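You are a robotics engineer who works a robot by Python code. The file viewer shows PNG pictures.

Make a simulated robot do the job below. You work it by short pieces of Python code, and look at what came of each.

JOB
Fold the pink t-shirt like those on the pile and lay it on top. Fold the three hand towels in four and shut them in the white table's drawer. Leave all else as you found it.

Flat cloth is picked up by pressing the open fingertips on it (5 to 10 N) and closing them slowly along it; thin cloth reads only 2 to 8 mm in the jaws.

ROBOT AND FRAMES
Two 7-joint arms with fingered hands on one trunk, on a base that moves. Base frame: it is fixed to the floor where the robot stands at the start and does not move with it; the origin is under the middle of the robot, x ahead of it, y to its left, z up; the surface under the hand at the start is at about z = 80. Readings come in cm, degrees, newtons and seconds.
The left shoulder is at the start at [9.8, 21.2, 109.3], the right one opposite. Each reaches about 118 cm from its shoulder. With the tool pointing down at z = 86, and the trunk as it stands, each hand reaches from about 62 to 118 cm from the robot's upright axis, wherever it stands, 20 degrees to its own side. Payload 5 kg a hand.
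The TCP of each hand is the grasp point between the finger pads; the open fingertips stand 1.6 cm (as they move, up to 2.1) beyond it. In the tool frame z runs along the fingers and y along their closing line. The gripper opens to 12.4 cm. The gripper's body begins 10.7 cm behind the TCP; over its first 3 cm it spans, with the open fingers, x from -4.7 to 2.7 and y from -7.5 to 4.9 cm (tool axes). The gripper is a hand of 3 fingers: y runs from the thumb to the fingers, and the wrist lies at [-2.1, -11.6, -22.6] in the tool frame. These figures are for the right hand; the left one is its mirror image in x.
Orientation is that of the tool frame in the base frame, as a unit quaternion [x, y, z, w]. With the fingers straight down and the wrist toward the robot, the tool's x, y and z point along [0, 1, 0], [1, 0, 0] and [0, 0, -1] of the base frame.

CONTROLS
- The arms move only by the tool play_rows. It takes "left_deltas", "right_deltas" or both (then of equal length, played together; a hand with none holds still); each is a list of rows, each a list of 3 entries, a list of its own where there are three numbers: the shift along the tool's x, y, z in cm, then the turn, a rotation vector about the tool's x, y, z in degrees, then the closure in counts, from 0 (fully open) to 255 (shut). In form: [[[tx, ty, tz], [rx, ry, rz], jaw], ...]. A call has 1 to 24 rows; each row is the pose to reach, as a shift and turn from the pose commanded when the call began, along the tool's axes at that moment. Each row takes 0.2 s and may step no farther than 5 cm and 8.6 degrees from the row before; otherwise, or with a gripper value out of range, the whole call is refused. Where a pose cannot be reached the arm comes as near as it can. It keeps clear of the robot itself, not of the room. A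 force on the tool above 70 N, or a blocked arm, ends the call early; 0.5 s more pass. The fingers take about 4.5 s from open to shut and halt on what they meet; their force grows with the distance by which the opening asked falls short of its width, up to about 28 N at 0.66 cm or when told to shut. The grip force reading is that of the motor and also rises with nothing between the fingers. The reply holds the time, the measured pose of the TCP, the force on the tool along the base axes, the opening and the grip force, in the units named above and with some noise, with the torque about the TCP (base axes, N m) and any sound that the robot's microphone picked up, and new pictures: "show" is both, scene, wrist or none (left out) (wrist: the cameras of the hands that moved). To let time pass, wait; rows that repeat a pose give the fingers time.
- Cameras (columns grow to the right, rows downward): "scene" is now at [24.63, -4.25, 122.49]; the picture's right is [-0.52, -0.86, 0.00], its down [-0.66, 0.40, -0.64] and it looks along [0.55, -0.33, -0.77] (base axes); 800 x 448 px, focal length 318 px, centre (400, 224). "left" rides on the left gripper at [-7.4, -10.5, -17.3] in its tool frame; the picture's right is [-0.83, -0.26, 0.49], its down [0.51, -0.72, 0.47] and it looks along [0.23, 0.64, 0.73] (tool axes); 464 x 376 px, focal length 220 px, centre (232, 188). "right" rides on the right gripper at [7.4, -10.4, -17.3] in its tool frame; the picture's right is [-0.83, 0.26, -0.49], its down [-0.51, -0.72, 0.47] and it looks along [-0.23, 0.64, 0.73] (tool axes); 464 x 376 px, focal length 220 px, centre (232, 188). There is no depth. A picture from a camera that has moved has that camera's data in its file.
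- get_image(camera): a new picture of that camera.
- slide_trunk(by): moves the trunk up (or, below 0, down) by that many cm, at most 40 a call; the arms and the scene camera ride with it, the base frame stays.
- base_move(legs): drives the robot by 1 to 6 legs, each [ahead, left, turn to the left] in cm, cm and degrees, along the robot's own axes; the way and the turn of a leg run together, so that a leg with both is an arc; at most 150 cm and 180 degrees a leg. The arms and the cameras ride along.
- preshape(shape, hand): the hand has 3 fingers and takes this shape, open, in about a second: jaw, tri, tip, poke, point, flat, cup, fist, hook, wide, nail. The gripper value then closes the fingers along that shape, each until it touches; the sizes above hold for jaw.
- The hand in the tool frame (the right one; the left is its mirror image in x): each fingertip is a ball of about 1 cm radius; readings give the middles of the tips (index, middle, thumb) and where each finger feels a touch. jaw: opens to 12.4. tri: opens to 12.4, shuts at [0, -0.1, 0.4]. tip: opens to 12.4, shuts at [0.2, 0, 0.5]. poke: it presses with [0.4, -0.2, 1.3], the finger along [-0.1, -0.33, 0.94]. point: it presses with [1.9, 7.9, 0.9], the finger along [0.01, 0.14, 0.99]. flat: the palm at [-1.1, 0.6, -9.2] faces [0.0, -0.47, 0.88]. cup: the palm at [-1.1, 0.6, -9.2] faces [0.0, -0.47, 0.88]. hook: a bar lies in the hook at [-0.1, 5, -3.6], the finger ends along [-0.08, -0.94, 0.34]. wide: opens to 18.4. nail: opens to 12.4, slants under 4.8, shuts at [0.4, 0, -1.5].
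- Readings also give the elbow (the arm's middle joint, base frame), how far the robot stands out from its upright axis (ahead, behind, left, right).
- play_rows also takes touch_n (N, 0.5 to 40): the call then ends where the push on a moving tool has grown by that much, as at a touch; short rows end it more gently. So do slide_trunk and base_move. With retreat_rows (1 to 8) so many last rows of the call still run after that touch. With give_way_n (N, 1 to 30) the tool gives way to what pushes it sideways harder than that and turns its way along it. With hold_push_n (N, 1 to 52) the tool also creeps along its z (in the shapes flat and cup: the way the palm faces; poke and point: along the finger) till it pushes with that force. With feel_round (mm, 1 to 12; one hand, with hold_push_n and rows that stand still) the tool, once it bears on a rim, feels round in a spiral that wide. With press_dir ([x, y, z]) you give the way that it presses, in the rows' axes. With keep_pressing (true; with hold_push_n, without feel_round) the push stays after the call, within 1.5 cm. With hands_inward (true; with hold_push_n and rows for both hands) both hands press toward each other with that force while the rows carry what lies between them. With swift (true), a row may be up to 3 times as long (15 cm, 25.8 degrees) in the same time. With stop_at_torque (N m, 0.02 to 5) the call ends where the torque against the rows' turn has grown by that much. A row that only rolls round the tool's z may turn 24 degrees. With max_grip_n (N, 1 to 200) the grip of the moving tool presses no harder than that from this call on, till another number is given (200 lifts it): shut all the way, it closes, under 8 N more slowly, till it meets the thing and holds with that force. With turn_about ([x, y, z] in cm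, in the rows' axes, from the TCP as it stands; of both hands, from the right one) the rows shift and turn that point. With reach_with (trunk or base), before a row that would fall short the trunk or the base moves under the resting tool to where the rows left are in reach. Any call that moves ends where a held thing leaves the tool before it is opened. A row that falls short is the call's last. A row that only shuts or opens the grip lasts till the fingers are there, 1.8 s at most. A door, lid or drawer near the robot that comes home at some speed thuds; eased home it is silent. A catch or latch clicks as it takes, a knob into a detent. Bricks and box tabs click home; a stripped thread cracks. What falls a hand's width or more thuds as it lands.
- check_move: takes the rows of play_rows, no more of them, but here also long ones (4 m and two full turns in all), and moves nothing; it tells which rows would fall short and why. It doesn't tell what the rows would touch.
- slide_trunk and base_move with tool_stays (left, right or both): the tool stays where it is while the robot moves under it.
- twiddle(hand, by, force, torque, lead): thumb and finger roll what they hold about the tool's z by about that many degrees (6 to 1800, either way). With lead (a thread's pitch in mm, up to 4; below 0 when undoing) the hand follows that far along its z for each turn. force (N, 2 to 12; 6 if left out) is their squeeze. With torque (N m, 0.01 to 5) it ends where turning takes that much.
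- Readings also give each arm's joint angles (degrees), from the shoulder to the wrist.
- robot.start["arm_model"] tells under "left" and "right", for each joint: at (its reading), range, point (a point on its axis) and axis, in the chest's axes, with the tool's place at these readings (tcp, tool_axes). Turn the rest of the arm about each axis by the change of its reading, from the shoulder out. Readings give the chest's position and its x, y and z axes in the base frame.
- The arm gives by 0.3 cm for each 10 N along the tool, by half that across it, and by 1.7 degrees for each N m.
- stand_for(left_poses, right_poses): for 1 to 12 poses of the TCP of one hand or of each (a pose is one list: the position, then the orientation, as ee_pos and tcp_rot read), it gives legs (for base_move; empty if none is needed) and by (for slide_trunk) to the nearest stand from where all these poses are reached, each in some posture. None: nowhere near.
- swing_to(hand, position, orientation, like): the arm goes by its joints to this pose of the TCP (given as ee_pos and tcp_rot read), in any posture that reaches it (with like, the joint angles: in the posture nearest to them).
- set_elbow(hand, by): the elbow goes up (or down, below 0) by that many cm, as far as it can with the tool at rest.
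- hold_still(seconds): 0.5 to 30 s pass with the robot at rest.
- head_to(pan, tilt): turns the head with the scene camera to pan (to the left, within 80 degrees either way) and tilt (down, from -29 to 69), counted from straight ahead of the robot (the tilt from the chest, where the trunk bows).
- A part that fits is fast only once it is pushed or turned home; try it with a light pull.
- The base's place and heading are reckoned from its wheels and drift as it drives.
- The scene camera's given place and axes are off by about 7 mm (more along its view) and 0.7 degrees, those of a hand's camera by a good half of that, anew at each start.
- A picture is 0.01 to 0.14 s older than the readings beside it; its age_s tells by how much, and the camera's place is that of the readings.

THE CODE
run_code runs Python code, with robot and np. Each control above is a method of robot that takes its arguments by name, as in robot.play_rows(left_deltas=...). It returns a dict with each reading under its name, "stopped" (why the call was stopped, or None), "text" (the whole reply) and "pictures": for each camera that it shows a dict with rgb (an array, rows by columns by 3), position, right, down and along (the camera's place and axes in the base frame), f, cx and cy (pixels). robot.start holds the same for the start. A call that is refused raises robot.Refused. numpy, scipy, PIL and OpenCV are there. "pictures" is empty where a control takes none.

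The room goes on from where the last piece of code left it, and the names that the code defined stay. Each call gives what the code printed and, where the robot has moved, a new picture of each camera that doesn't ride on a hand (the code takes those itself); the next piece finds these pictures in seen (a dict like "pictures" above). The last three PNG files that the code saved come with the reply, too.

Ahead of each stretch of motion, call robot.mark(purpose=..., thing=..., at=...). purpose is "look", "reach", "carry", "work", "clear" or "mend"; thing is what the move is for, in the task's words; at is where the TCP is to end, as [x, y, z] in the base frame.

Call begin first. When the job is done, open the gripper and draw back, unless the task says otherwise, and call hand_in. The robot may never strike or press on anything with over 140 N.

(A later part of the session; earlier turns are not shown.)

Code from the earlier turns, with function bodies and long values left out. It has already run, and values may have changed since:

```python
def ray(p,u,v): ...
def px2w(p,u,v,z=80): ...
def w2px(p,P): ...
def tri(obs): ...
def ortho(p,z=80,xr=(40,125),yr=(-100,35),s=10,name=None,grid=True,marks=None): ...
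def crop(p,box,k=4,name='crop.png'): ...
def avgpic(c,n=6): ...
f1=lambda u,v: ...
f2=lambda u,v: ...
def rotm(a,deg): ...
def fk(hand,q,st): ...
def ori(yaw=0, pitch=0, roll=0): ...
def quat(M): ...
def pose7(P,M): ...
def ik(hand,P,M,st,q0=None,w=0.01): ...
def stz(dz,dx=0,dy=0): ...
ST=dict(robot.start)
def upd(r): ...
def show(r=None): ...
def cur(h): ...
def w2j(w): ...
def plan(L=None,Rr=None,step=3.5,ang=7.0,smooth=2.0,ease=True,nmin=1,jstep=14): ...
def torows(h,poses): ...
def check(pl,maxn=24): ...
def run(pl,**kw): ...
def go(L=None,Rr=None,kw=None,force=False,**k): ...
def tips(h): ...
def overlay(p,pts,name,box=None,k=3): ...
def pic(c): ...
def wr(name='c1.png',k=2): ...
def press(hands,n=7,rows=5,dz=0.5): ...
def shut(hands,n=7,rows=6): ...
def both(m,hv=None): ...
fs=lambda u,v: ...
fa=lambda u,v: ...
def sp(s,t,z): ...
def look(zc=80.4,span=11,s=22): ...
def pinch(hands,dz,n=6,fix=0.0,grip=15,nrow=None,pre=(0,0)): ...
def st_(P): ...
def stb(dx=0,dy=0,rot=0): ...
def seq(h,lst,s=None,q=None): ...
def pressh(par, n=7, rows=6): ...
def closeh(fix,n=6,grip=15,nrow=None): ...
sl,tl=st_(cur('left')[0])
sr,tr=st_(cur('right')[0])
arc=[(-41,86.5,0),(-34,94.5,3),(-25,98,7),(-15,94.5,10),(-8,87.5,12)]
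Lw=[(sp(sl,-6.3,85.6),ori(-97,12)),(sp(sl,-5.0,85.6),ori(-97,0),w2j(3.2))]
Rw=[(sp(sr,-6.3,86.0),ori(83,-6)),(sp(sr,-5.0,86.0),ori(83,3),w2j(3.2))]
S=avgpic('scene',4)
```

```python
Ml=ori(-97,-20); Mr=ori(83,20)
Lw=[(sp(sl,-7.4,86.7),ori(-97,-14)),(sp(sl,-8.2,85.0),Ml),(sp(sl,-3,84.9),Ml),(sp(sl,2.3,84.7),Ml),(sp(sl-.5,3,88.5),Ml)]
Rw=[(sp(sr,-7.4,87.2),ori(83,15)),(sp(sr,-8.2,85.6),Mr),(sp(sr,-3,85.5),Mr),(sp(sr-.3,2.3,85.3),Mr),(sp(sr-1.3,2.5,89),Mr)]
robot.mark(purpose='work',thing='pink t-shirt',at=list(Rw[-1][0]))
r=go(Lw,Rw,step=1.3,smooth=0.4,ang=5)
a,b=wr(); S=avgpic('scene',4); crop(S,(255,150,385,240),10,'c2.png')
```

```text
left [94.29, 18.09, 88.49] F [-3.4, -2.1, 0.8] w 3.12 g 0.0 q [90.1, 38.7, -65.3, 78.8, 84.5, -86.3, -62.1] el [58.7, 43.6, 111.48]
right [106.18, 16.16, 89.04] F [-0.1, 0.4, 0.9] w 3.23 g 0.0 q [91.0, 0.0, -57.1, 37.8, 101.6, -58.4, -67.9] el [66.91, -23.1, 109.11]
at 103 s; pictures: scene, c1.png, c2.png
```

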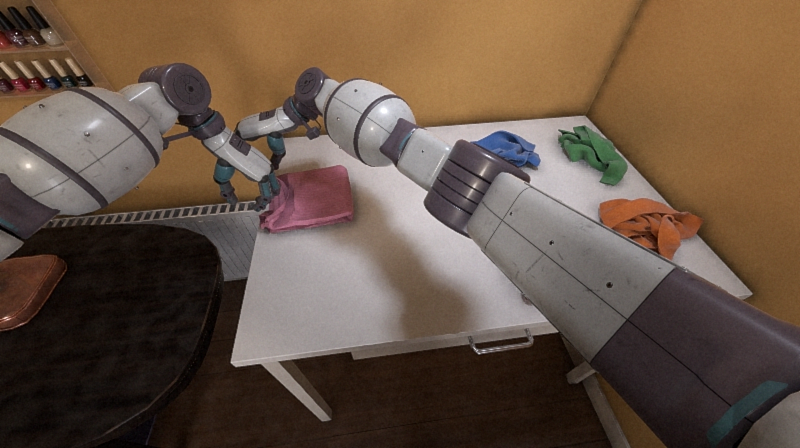

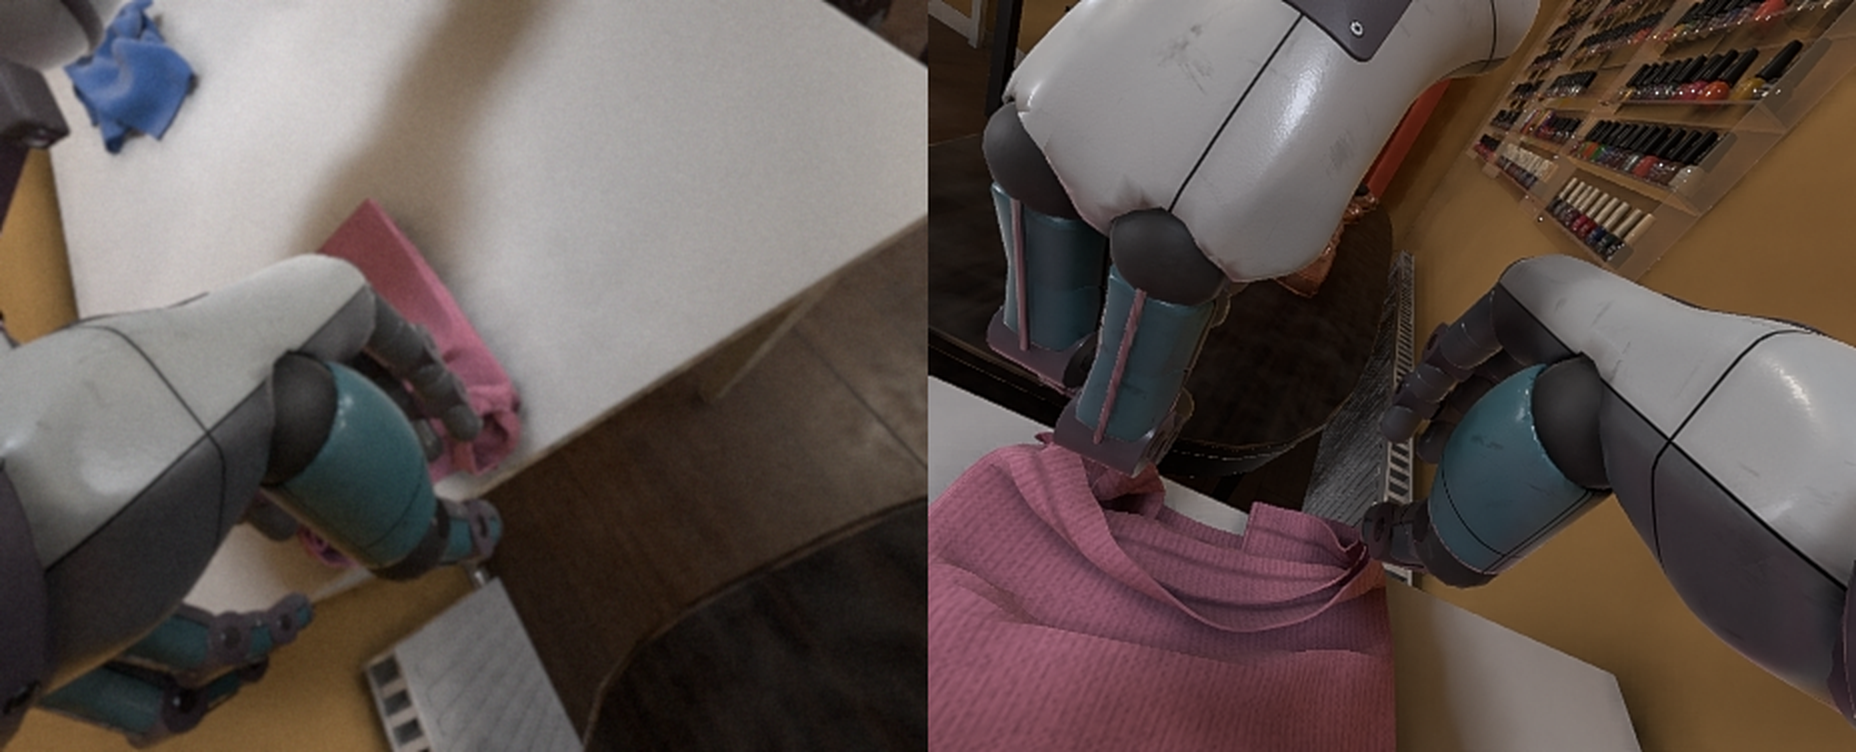

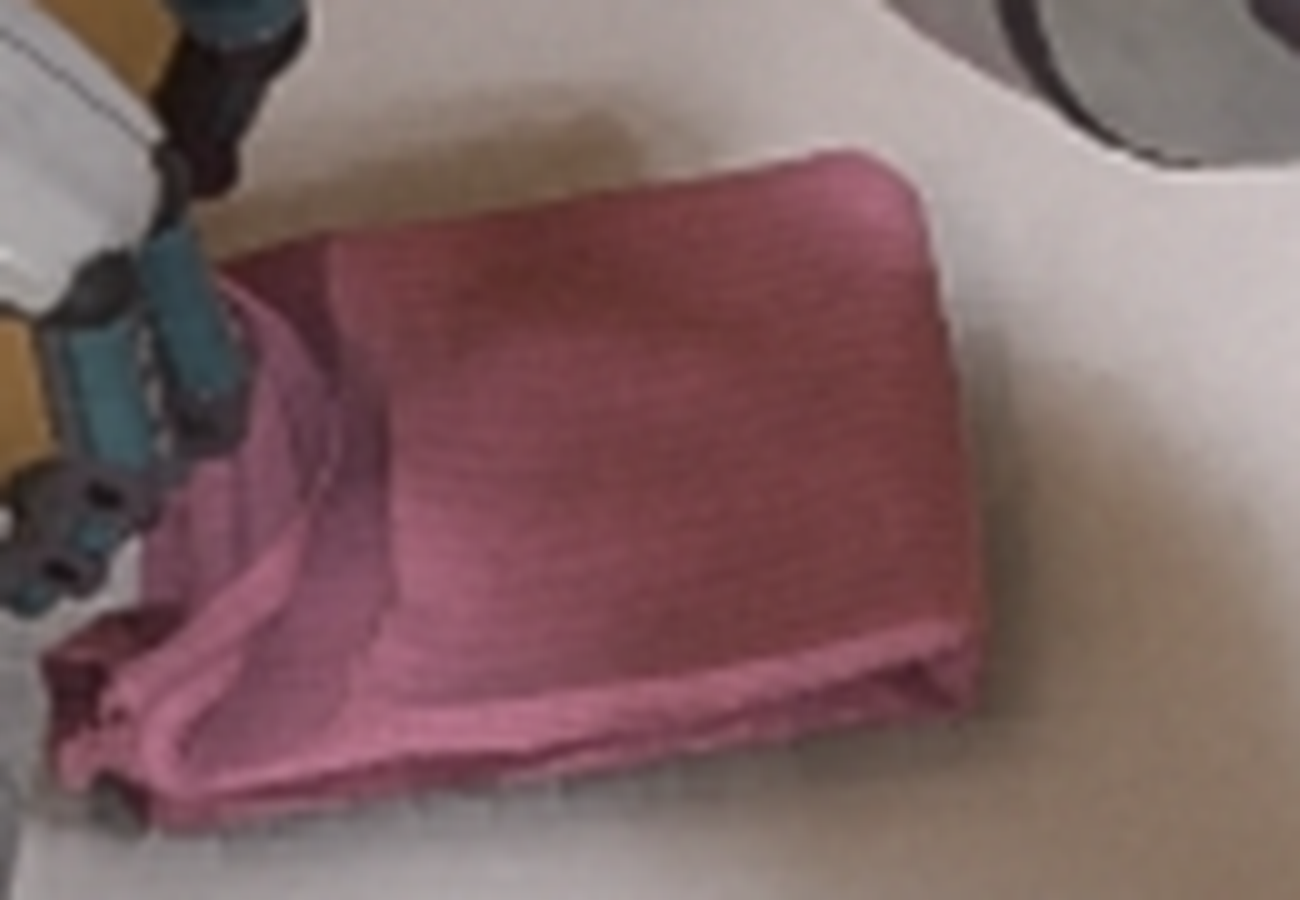

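```python
S=avgpic('scene',6); a=avgpic('left',6); b=avgpic('right',6)
ortho(S,z=82,xr=(82,116),yr=(-12,24),s=28,name='c1.png')
crop(b,(0,190,270,376),5,'c2.png'); crop(a,(130,80,290,300),5,'c3.png')
```

```text
at 103 s; pictures: c1.png, c2.png, c3.png
```

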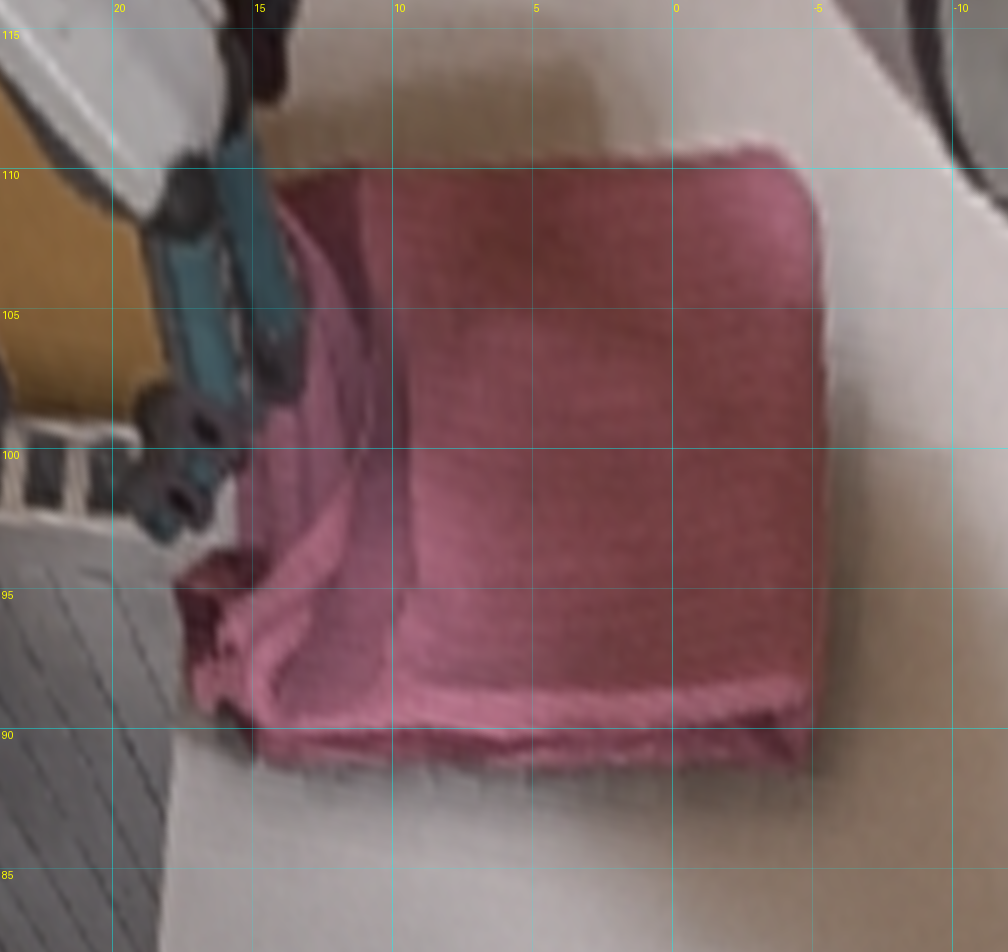

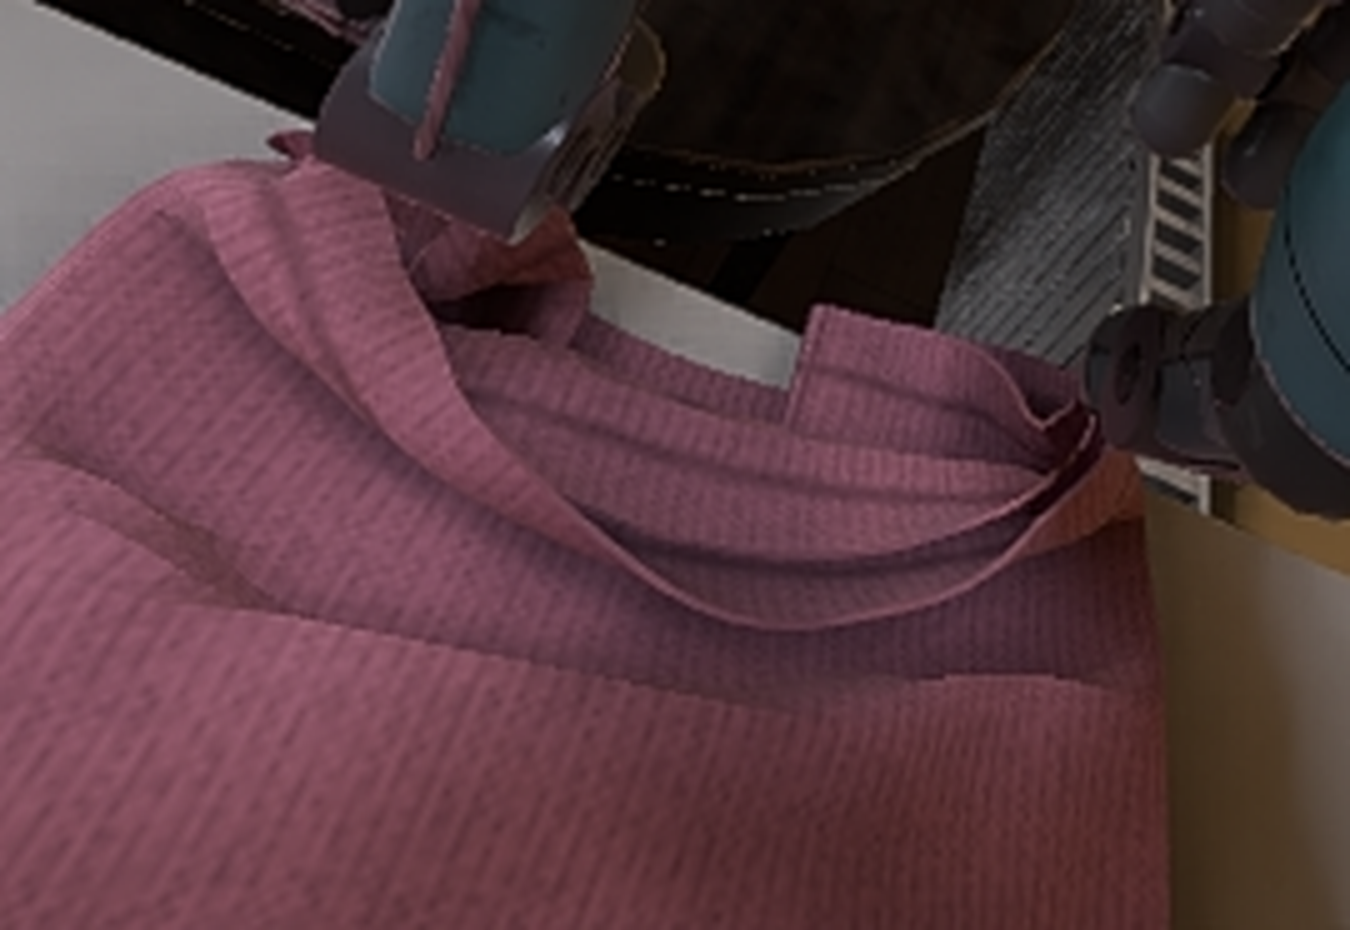

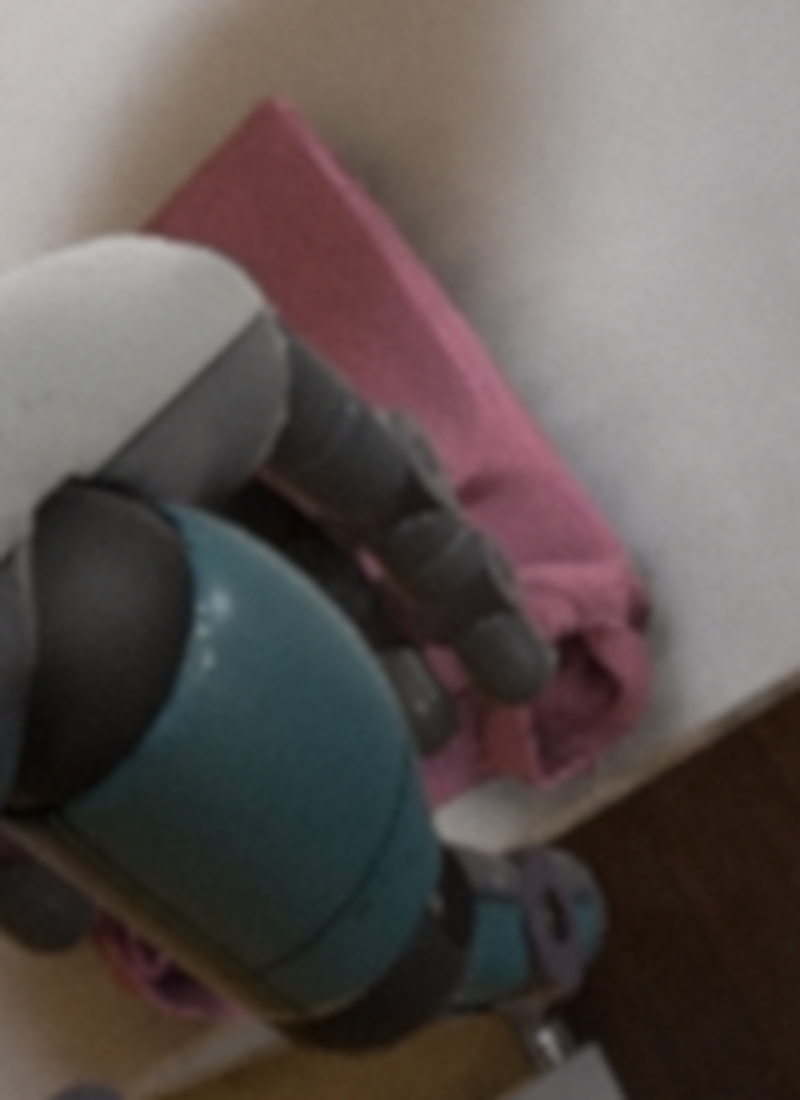

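```python
robot.mark(purpose='reach',thing='pink t-shirt',at=[98.6,-3,86.5])
Lw=[((94.8,16,91),ori(-97,-14),w2j(3.5)),((97.5,6,91.5),ori(-96,-5),w2j(4.5)),((98.6,-2.5,88),ori(-95,0),w2j(5))]
Rw=[((104,2,95),ori(72,15),w2j(3.5)),((93,-38,100),ori(30,5),w2j(4.5)),((80,-67,99),ori(0,0),w2j(5))]
r=go(Lw,Rw,step=4.4,smooth=4,ang=7.5)
a,b=wr(); S=avgpic('scene',4); ortho(a,z=83,xr=(84,114),yr=(-14,20),s=25,name='c2.png',marks=list(tips('left')))
```

```text
left [98.67, -2.36, 87.97] F [-3.4, -1.4, 0.8] w 4.93 g 0.2 q [88.1, 21.8, -59.4, 64.6, 91.5, -78.4, -62.2] el [63.8, 31.2, 107.9]
right [79.84, -66.94, 99.12] F [0.1, 0.3, 0.0] w 4.93 g 0.0 q [73.0, 92.3, -55.7, 103.0, 80.2, -46.2, 15.7] el [24.51, -74.0, 127.4]
at 108 s; pictures: scene, c1.png, c2.png
```

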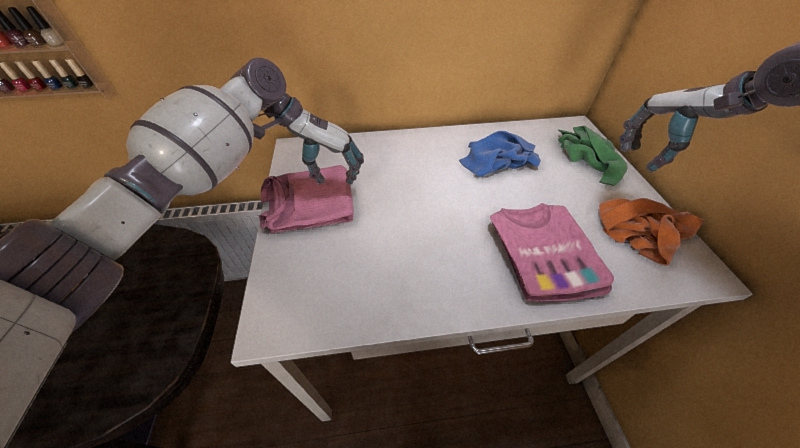

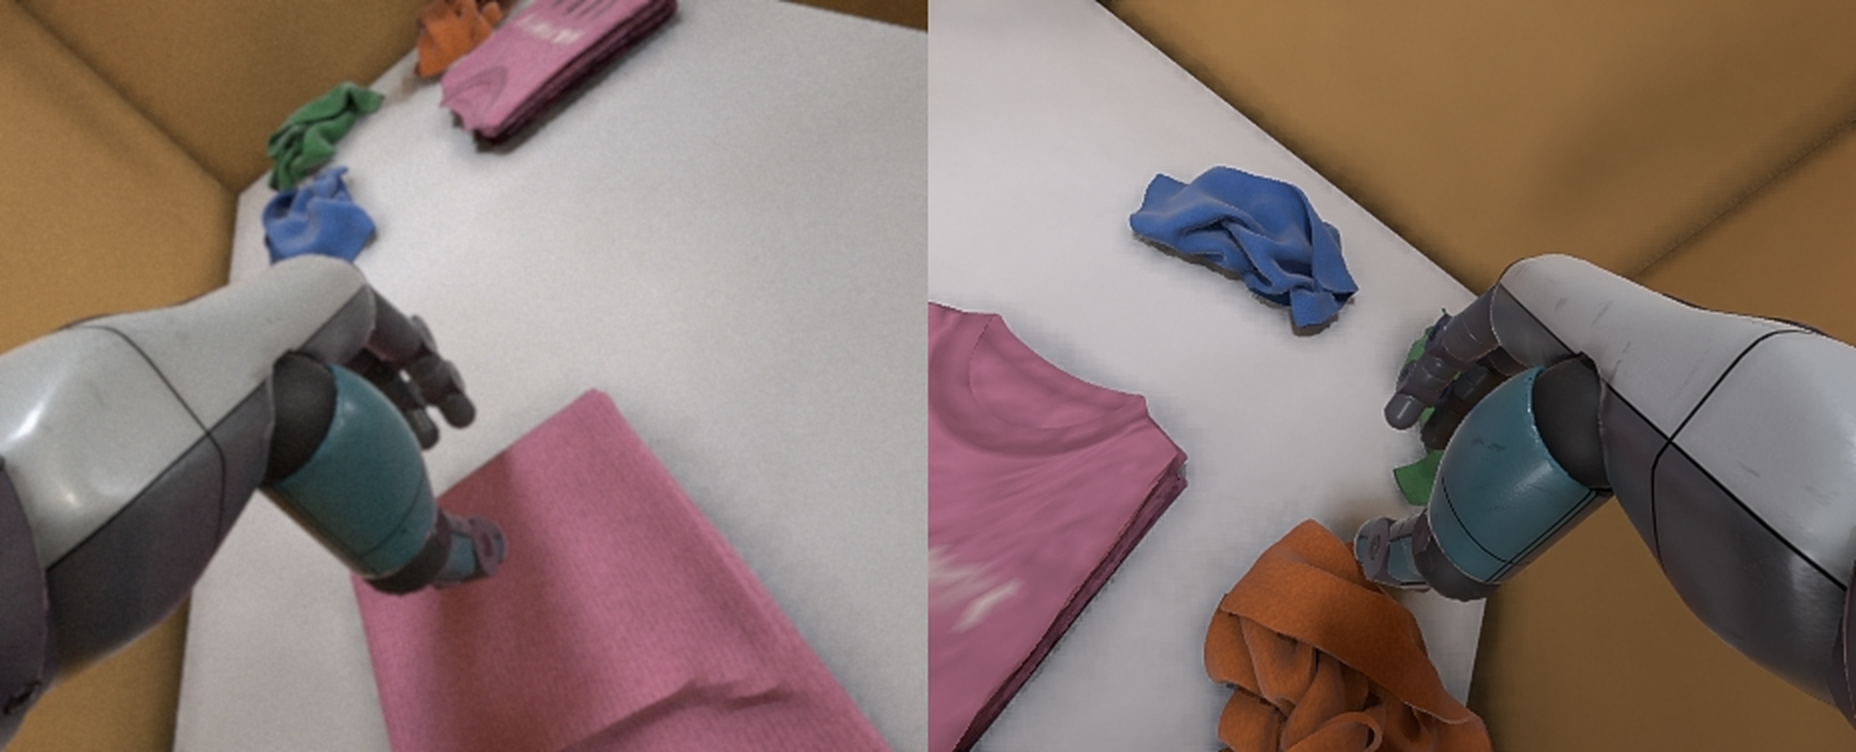

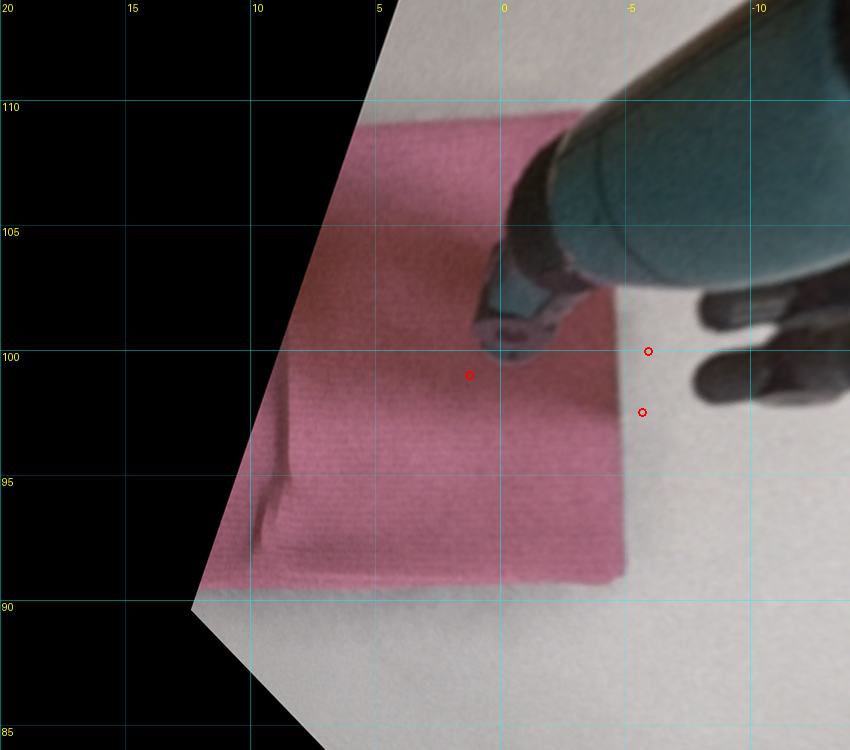

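```python
S=avgpic('scene',8); crop(S,(250,155,370,245),11,'c1.png'); ortho(S,z=81,xr=(84,116),yr=(-12,24),s=28,name='c2.png')
Lw=[((100,-5,83),ori(-89)),((100,-2,95),ori(-89)),((99,0,108),ori(-80)),((94,-25,109),ori(-40)),((90,-47,108),ori(-3)),((80,-47,102),ori(-3,5)),((62,-47,87),ori(-3,20))]
print(check(plan(Lw,None)))
```

```text
(34, 'every row is in reach\nleft fingertips at the last pose, as now bent (base frame): [[65.6, -48.3, 87.8], [65.7, -45.8, 87.8], [58.9, -47.1, 85.5]]')
at 108 s; pictures: scene, c1.png, c2.png
```

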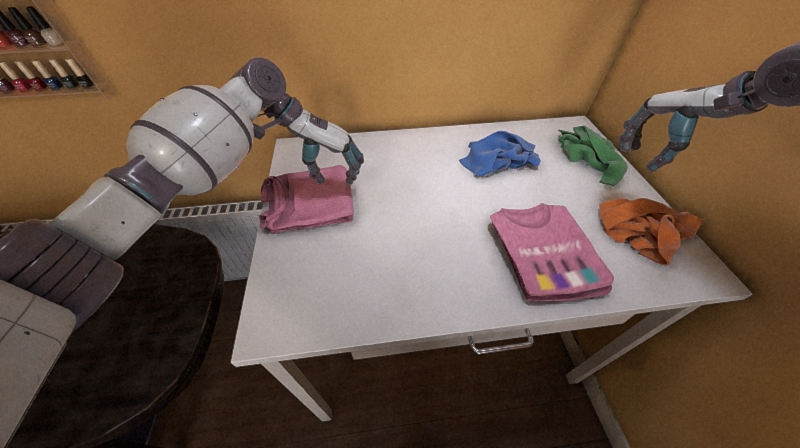

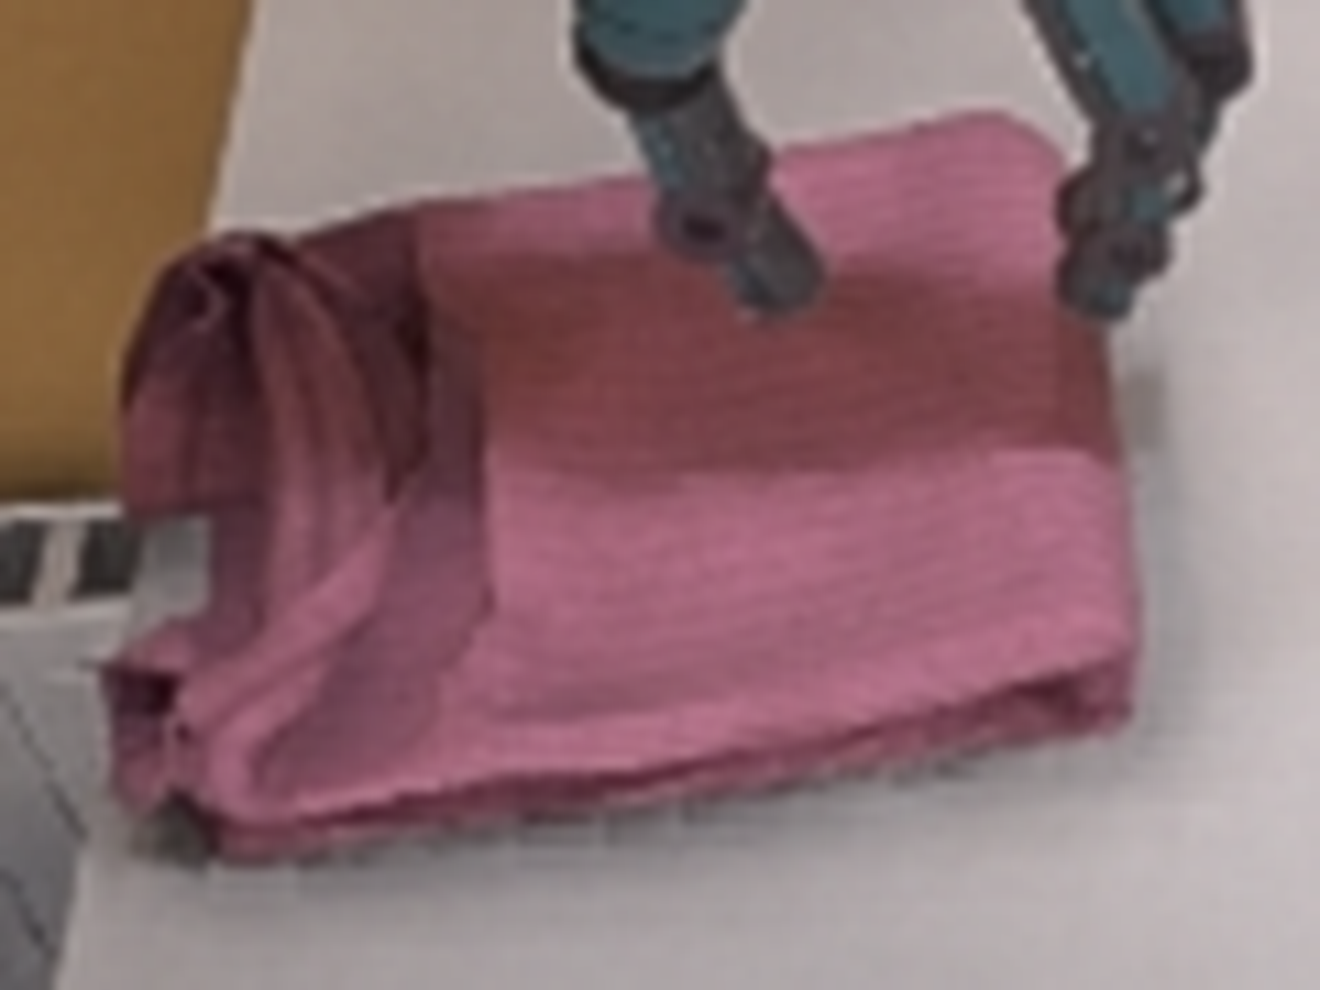

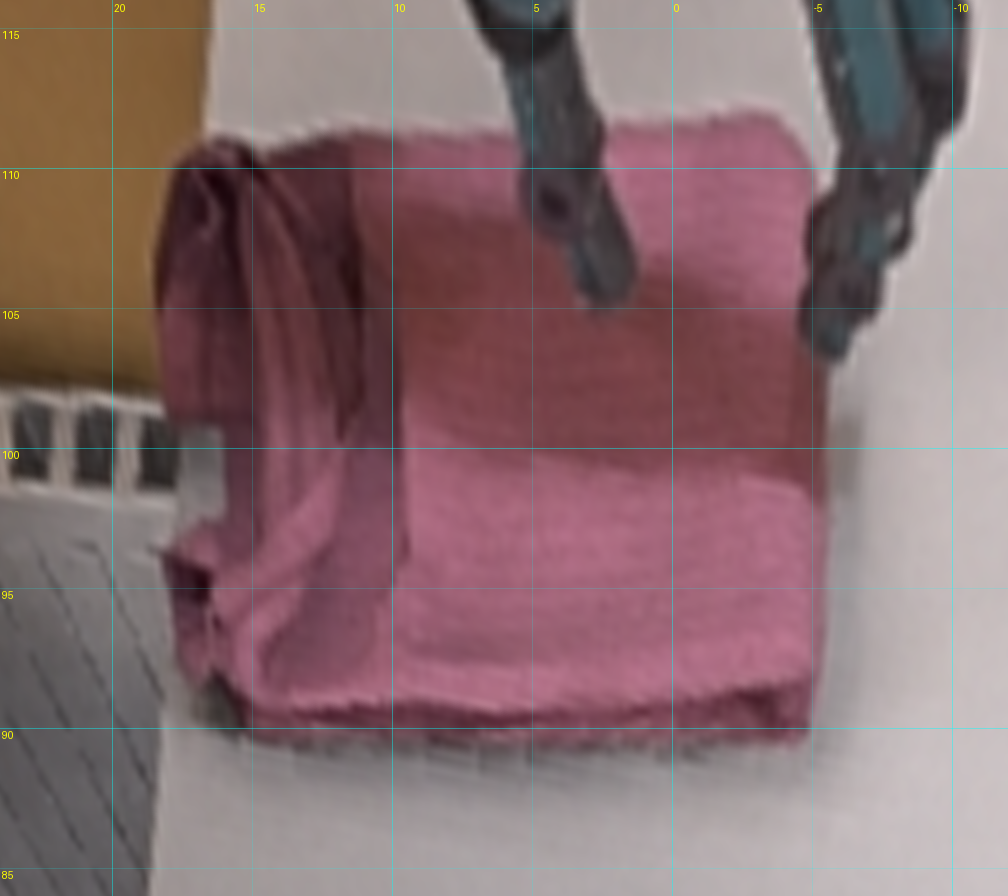

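```python
robot.mark(purpose='reach',thing='pink t-shirt',at=[99.6,-3.1,82.4])
M=ori(-89,-7)
r=go([((99.6,-3.2,85.5),M,w2j(3.9)),((99.6,-3.1,82.4),M,w2j(3.9))],None,step=1.3,smooth=0.4,ang=4)
r=closeh({'left':1},n=0,grip=18)
a,b=wr(); S=avgpic('scene',4); crop(S,(250,155,370,245),11,'c2.png')
```

```text
left [99.62, -3.21, 82.45] F [-3.4, -1.8, 1.2] w 3.76 g 0.0 q [87.8, 19.9, -64.1, 62.7, 84.6, -73.0, -55.7] el [64.09, 29.52, 106.9]
right [79.82, -66.93, 99.14] F [0.2, 0.3, -0.1] w 4.95 g 0.0 q [73.2, 92.3, -55.5, 103.1, 80.2, -46.4, 15.8] el [24.5, -74.1, 127.39]
left [99.63, -4.59, 82.26] F [-3.4, -1.7, 1.9] w 0.79 g 18.2 q [87.8, 18.6, -64.2, 62.0, 84.1, -72.8, -55.2] el [64.3, 28.49, 106.8]
right [79.82, -66.92, 99.14] F [0.2, 0.4, 0.1] w 4.95 g 0.1 q [73.2, 92.3, -55.5, 103.1, 80.2, -46.4, 15.8] el [24.5, -74.1, 127.39]
[('left', [[-0.84, 1.25, 0.48], [1.6, 1.17, 0.32], [-0.11, -0.76, 0.13]])]
at 113 s; pictures: scene, c1.png, c2.png
```

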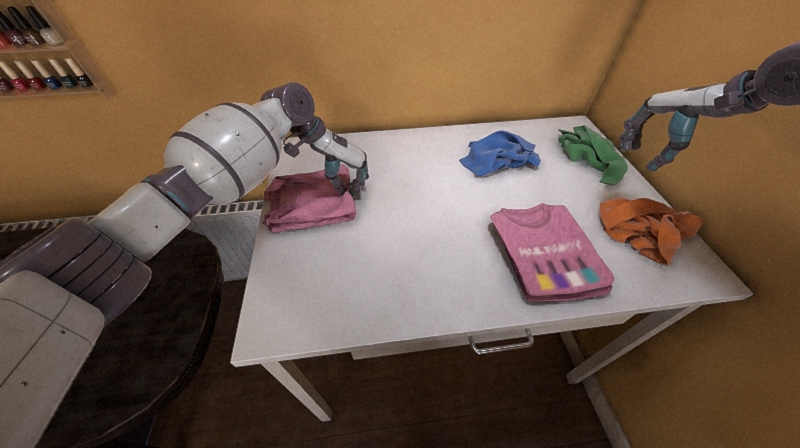

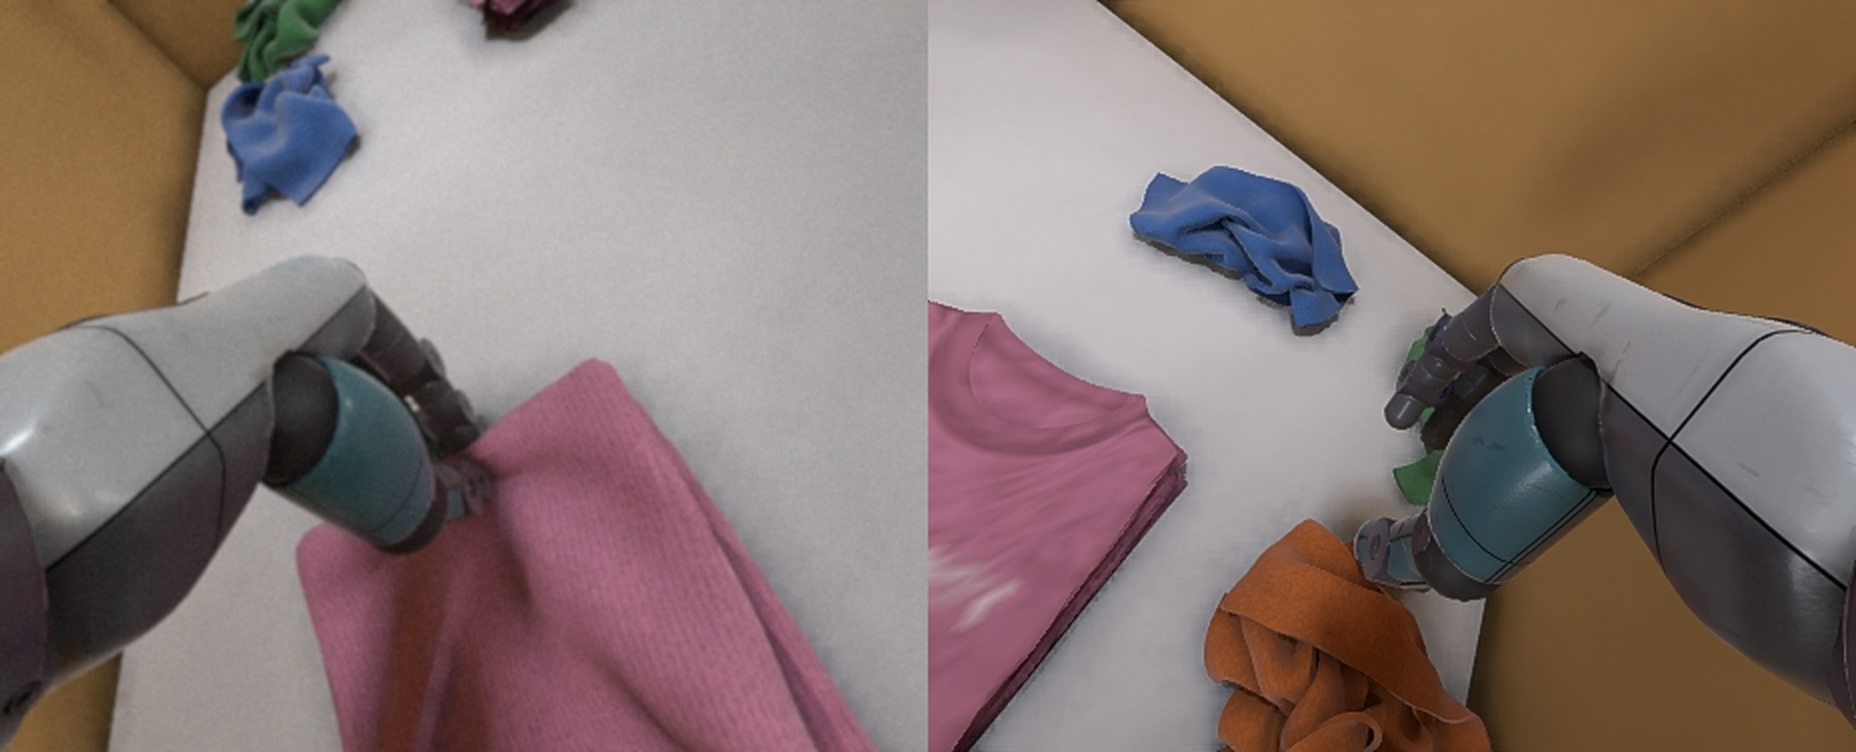

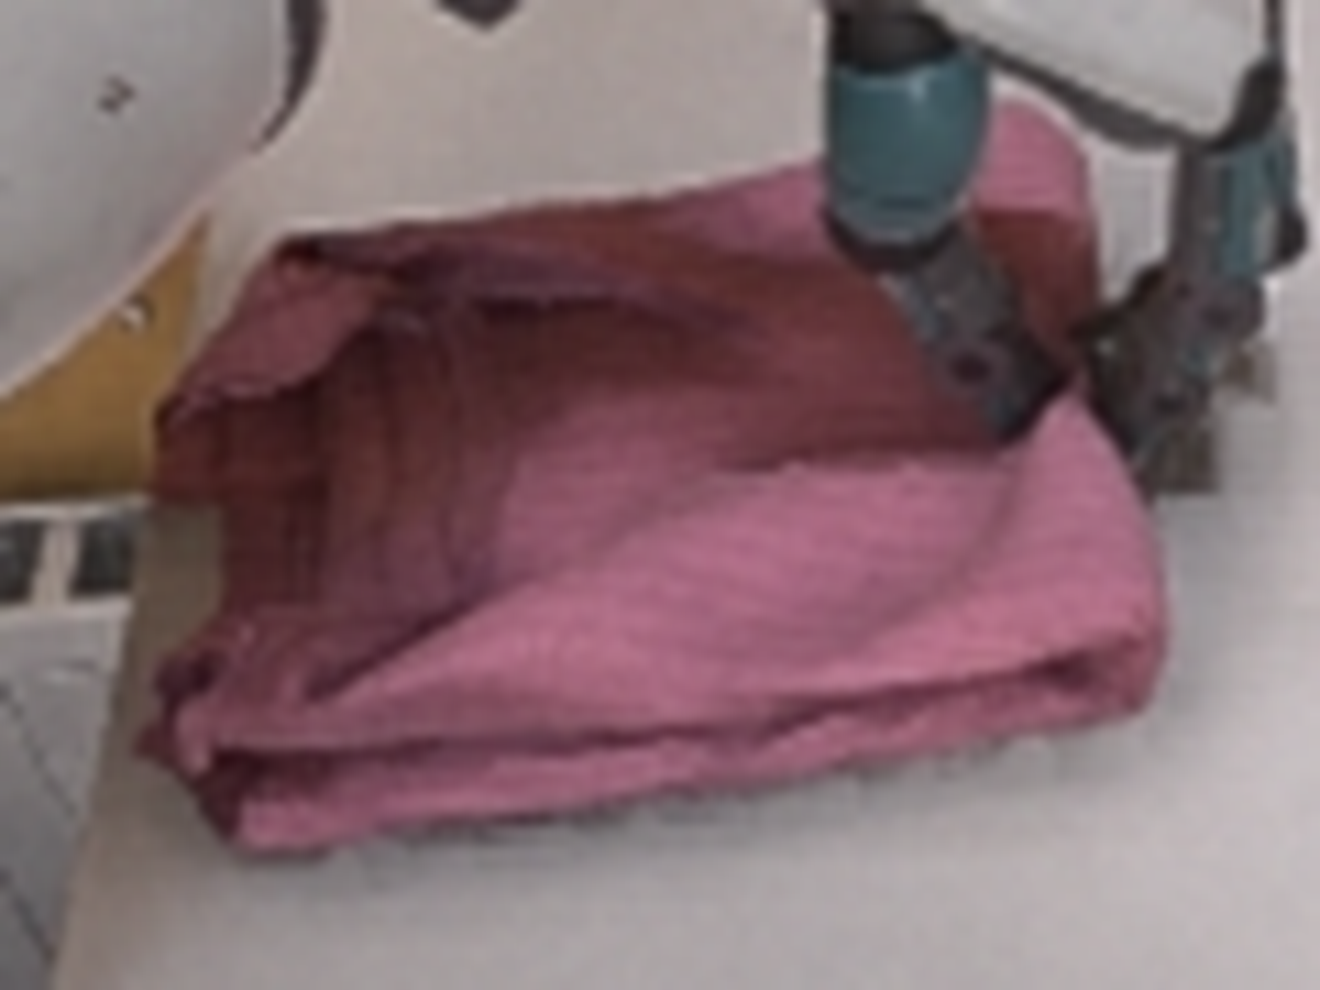

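```python
robot.mark(purpose='carry',thing='pink t-shirt',at=[99.6,-4,93])
r=go([((99.6,-4.4,86),ori(-89,-7)),((99.6,-3.5,93),ori(-89,-5))],None,step=1.8,smooth=0.6)
print(ST['left_fingertips'])
a,b=wr(); S=avgpic('scene',4); crop(S,(250,115,400,245),8,'c2.png')
```

```text
left [99.63, -3.5, 92.95] F [-3.3, -1.2, 0.4] w 0.37 g 17.5 q [92.6, 21.4, -61.3, 67.2, 87.4, -78.9, -50.8] el [65.32, 30.7, 110.9]
right [79.84, -66.94, 99.11] F [-0.1, 0.0, -0.3] w 4.95 g 0.2 q [73.1, 92.2, -55.6, 103.0, 80.1, -46.3, 15.8] el [24.5, -74.1, 127.39]
[[-0.84, 1.25, 0.48], [1.52, 0.77, 0.44], [-0.11, -0.84, 0.15]]
at 115 s; pictures: scene, c1.png, c2.png
```

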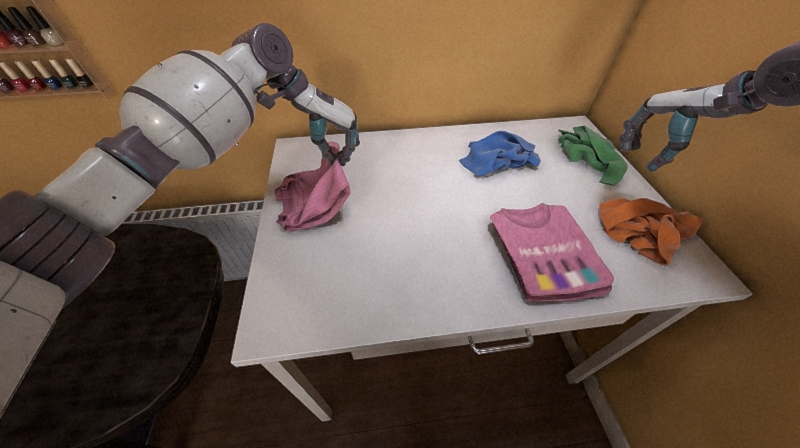

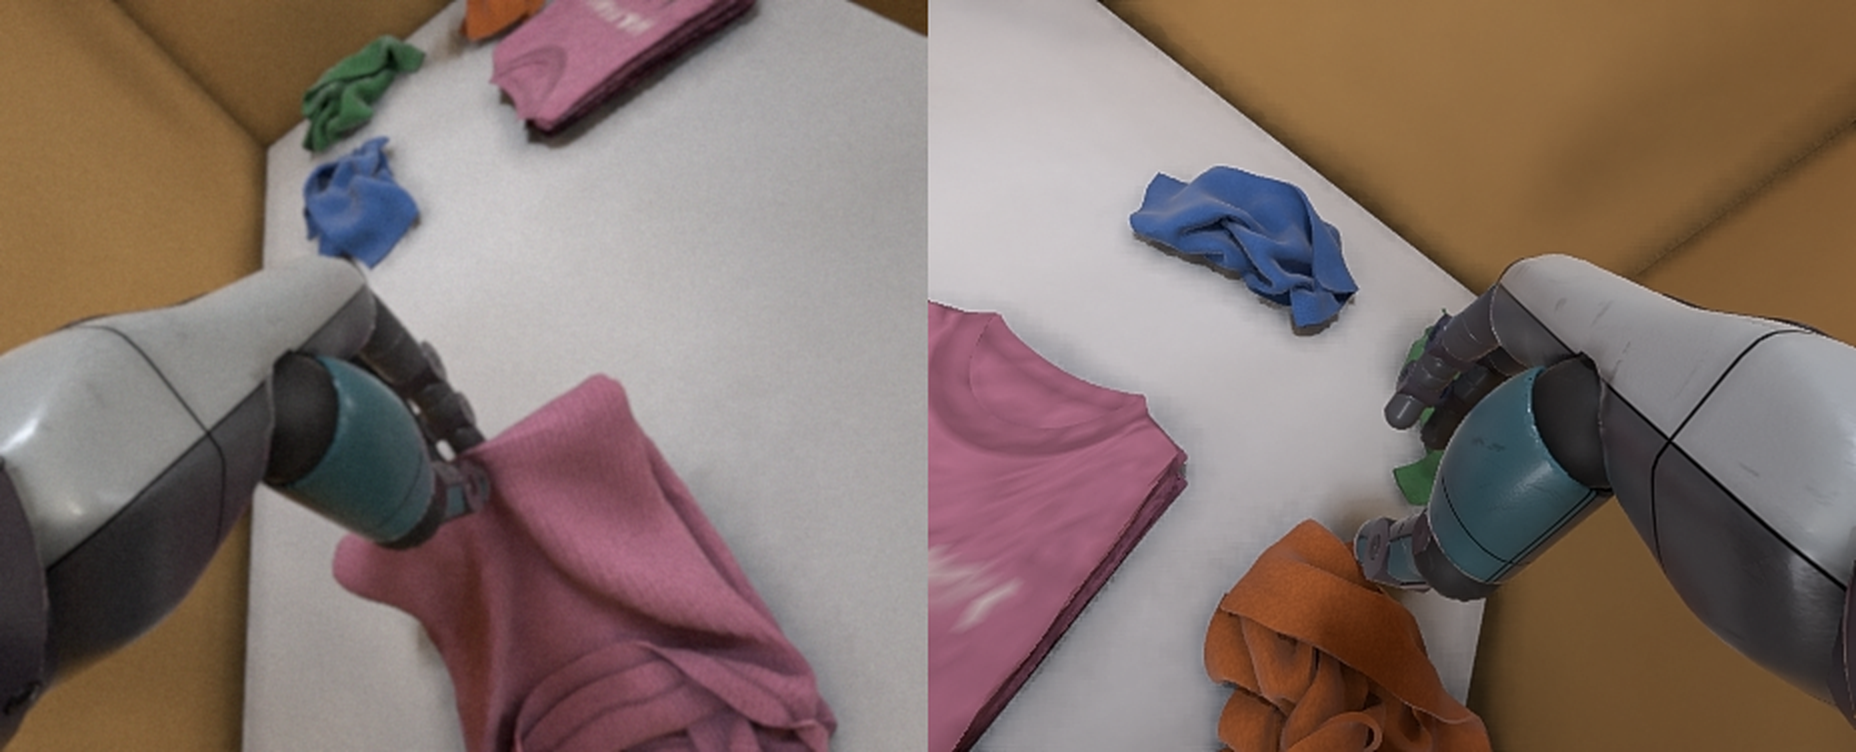

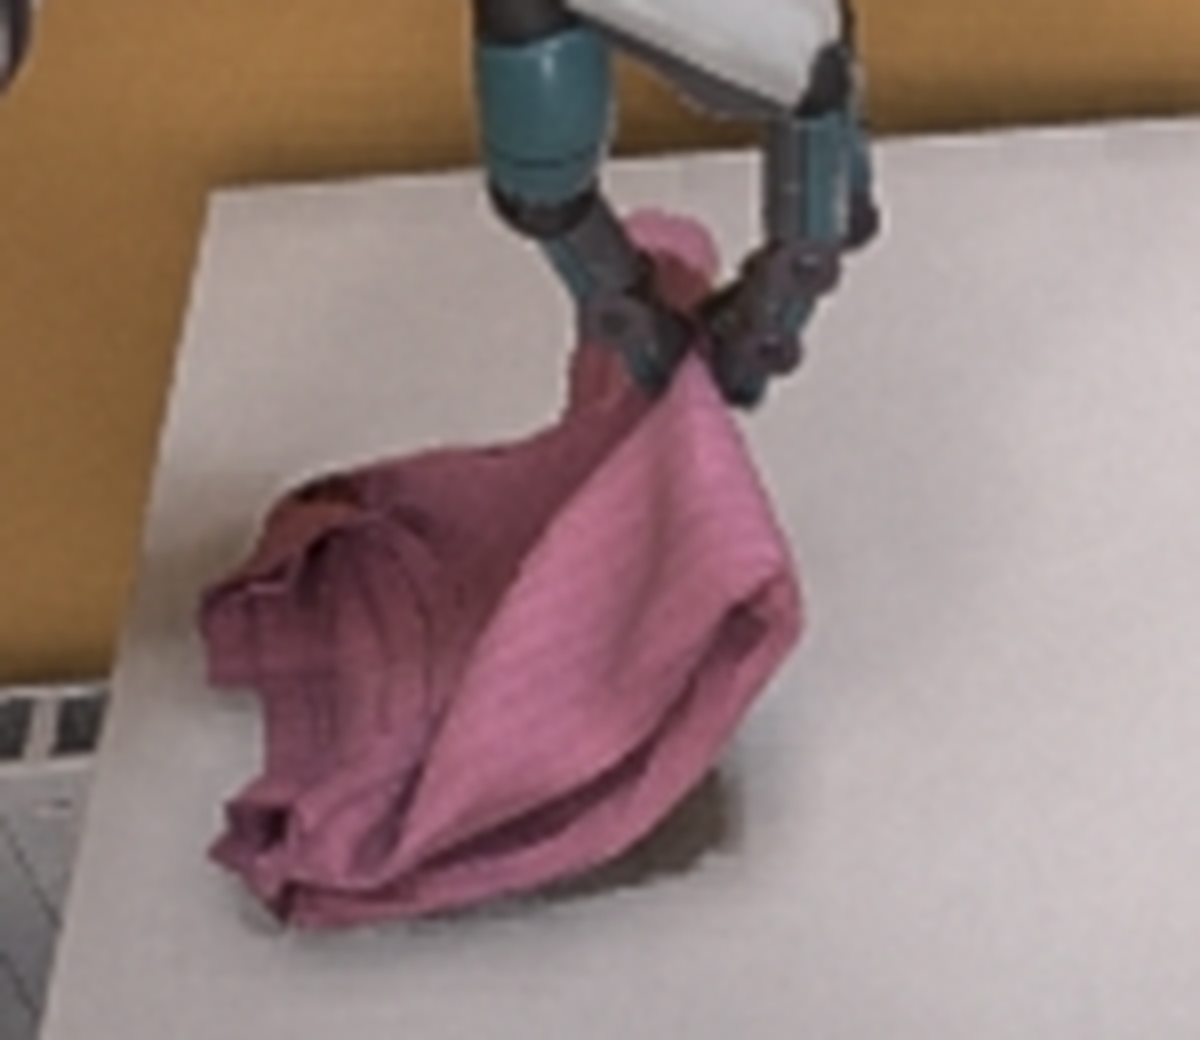

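```python
robot.mark(purpose='mend',thing='pink t-shirt',at=[92,-19,83.3])
r=go([((95.5,-6.5,89),ori(-92,-7)),((92.5,-12,85.5),ori(-92,-12)),((92,-19,83.6),ori(-91,-18))],None,step=1.8,smooth=1.5)
a,b=wr(); S=avgpic('scene',4); crop(S,(270,135,440,265),8,'c2.png')
```

```text
left [91.9, -19.04, 83.65] F [-3.6, -1.8, 1.0] w 0.35 g 17.5 q [90.7, 8.2, -72.8, 67.9, 74.6, -77.1, -37.1] el [66.39, 19.71, 108.21]
right [79.84, -66.9, 99.14] F [0.1, 0.4, 0.1] w 4.95 g 0.0 q [73.0, 92.2, -55.7, 103.0, 80.1, -46.3, 15.8] el [24.6, -74.01, 127.37]
at 118 s; pictures: scene, c1.png, c2.png
```

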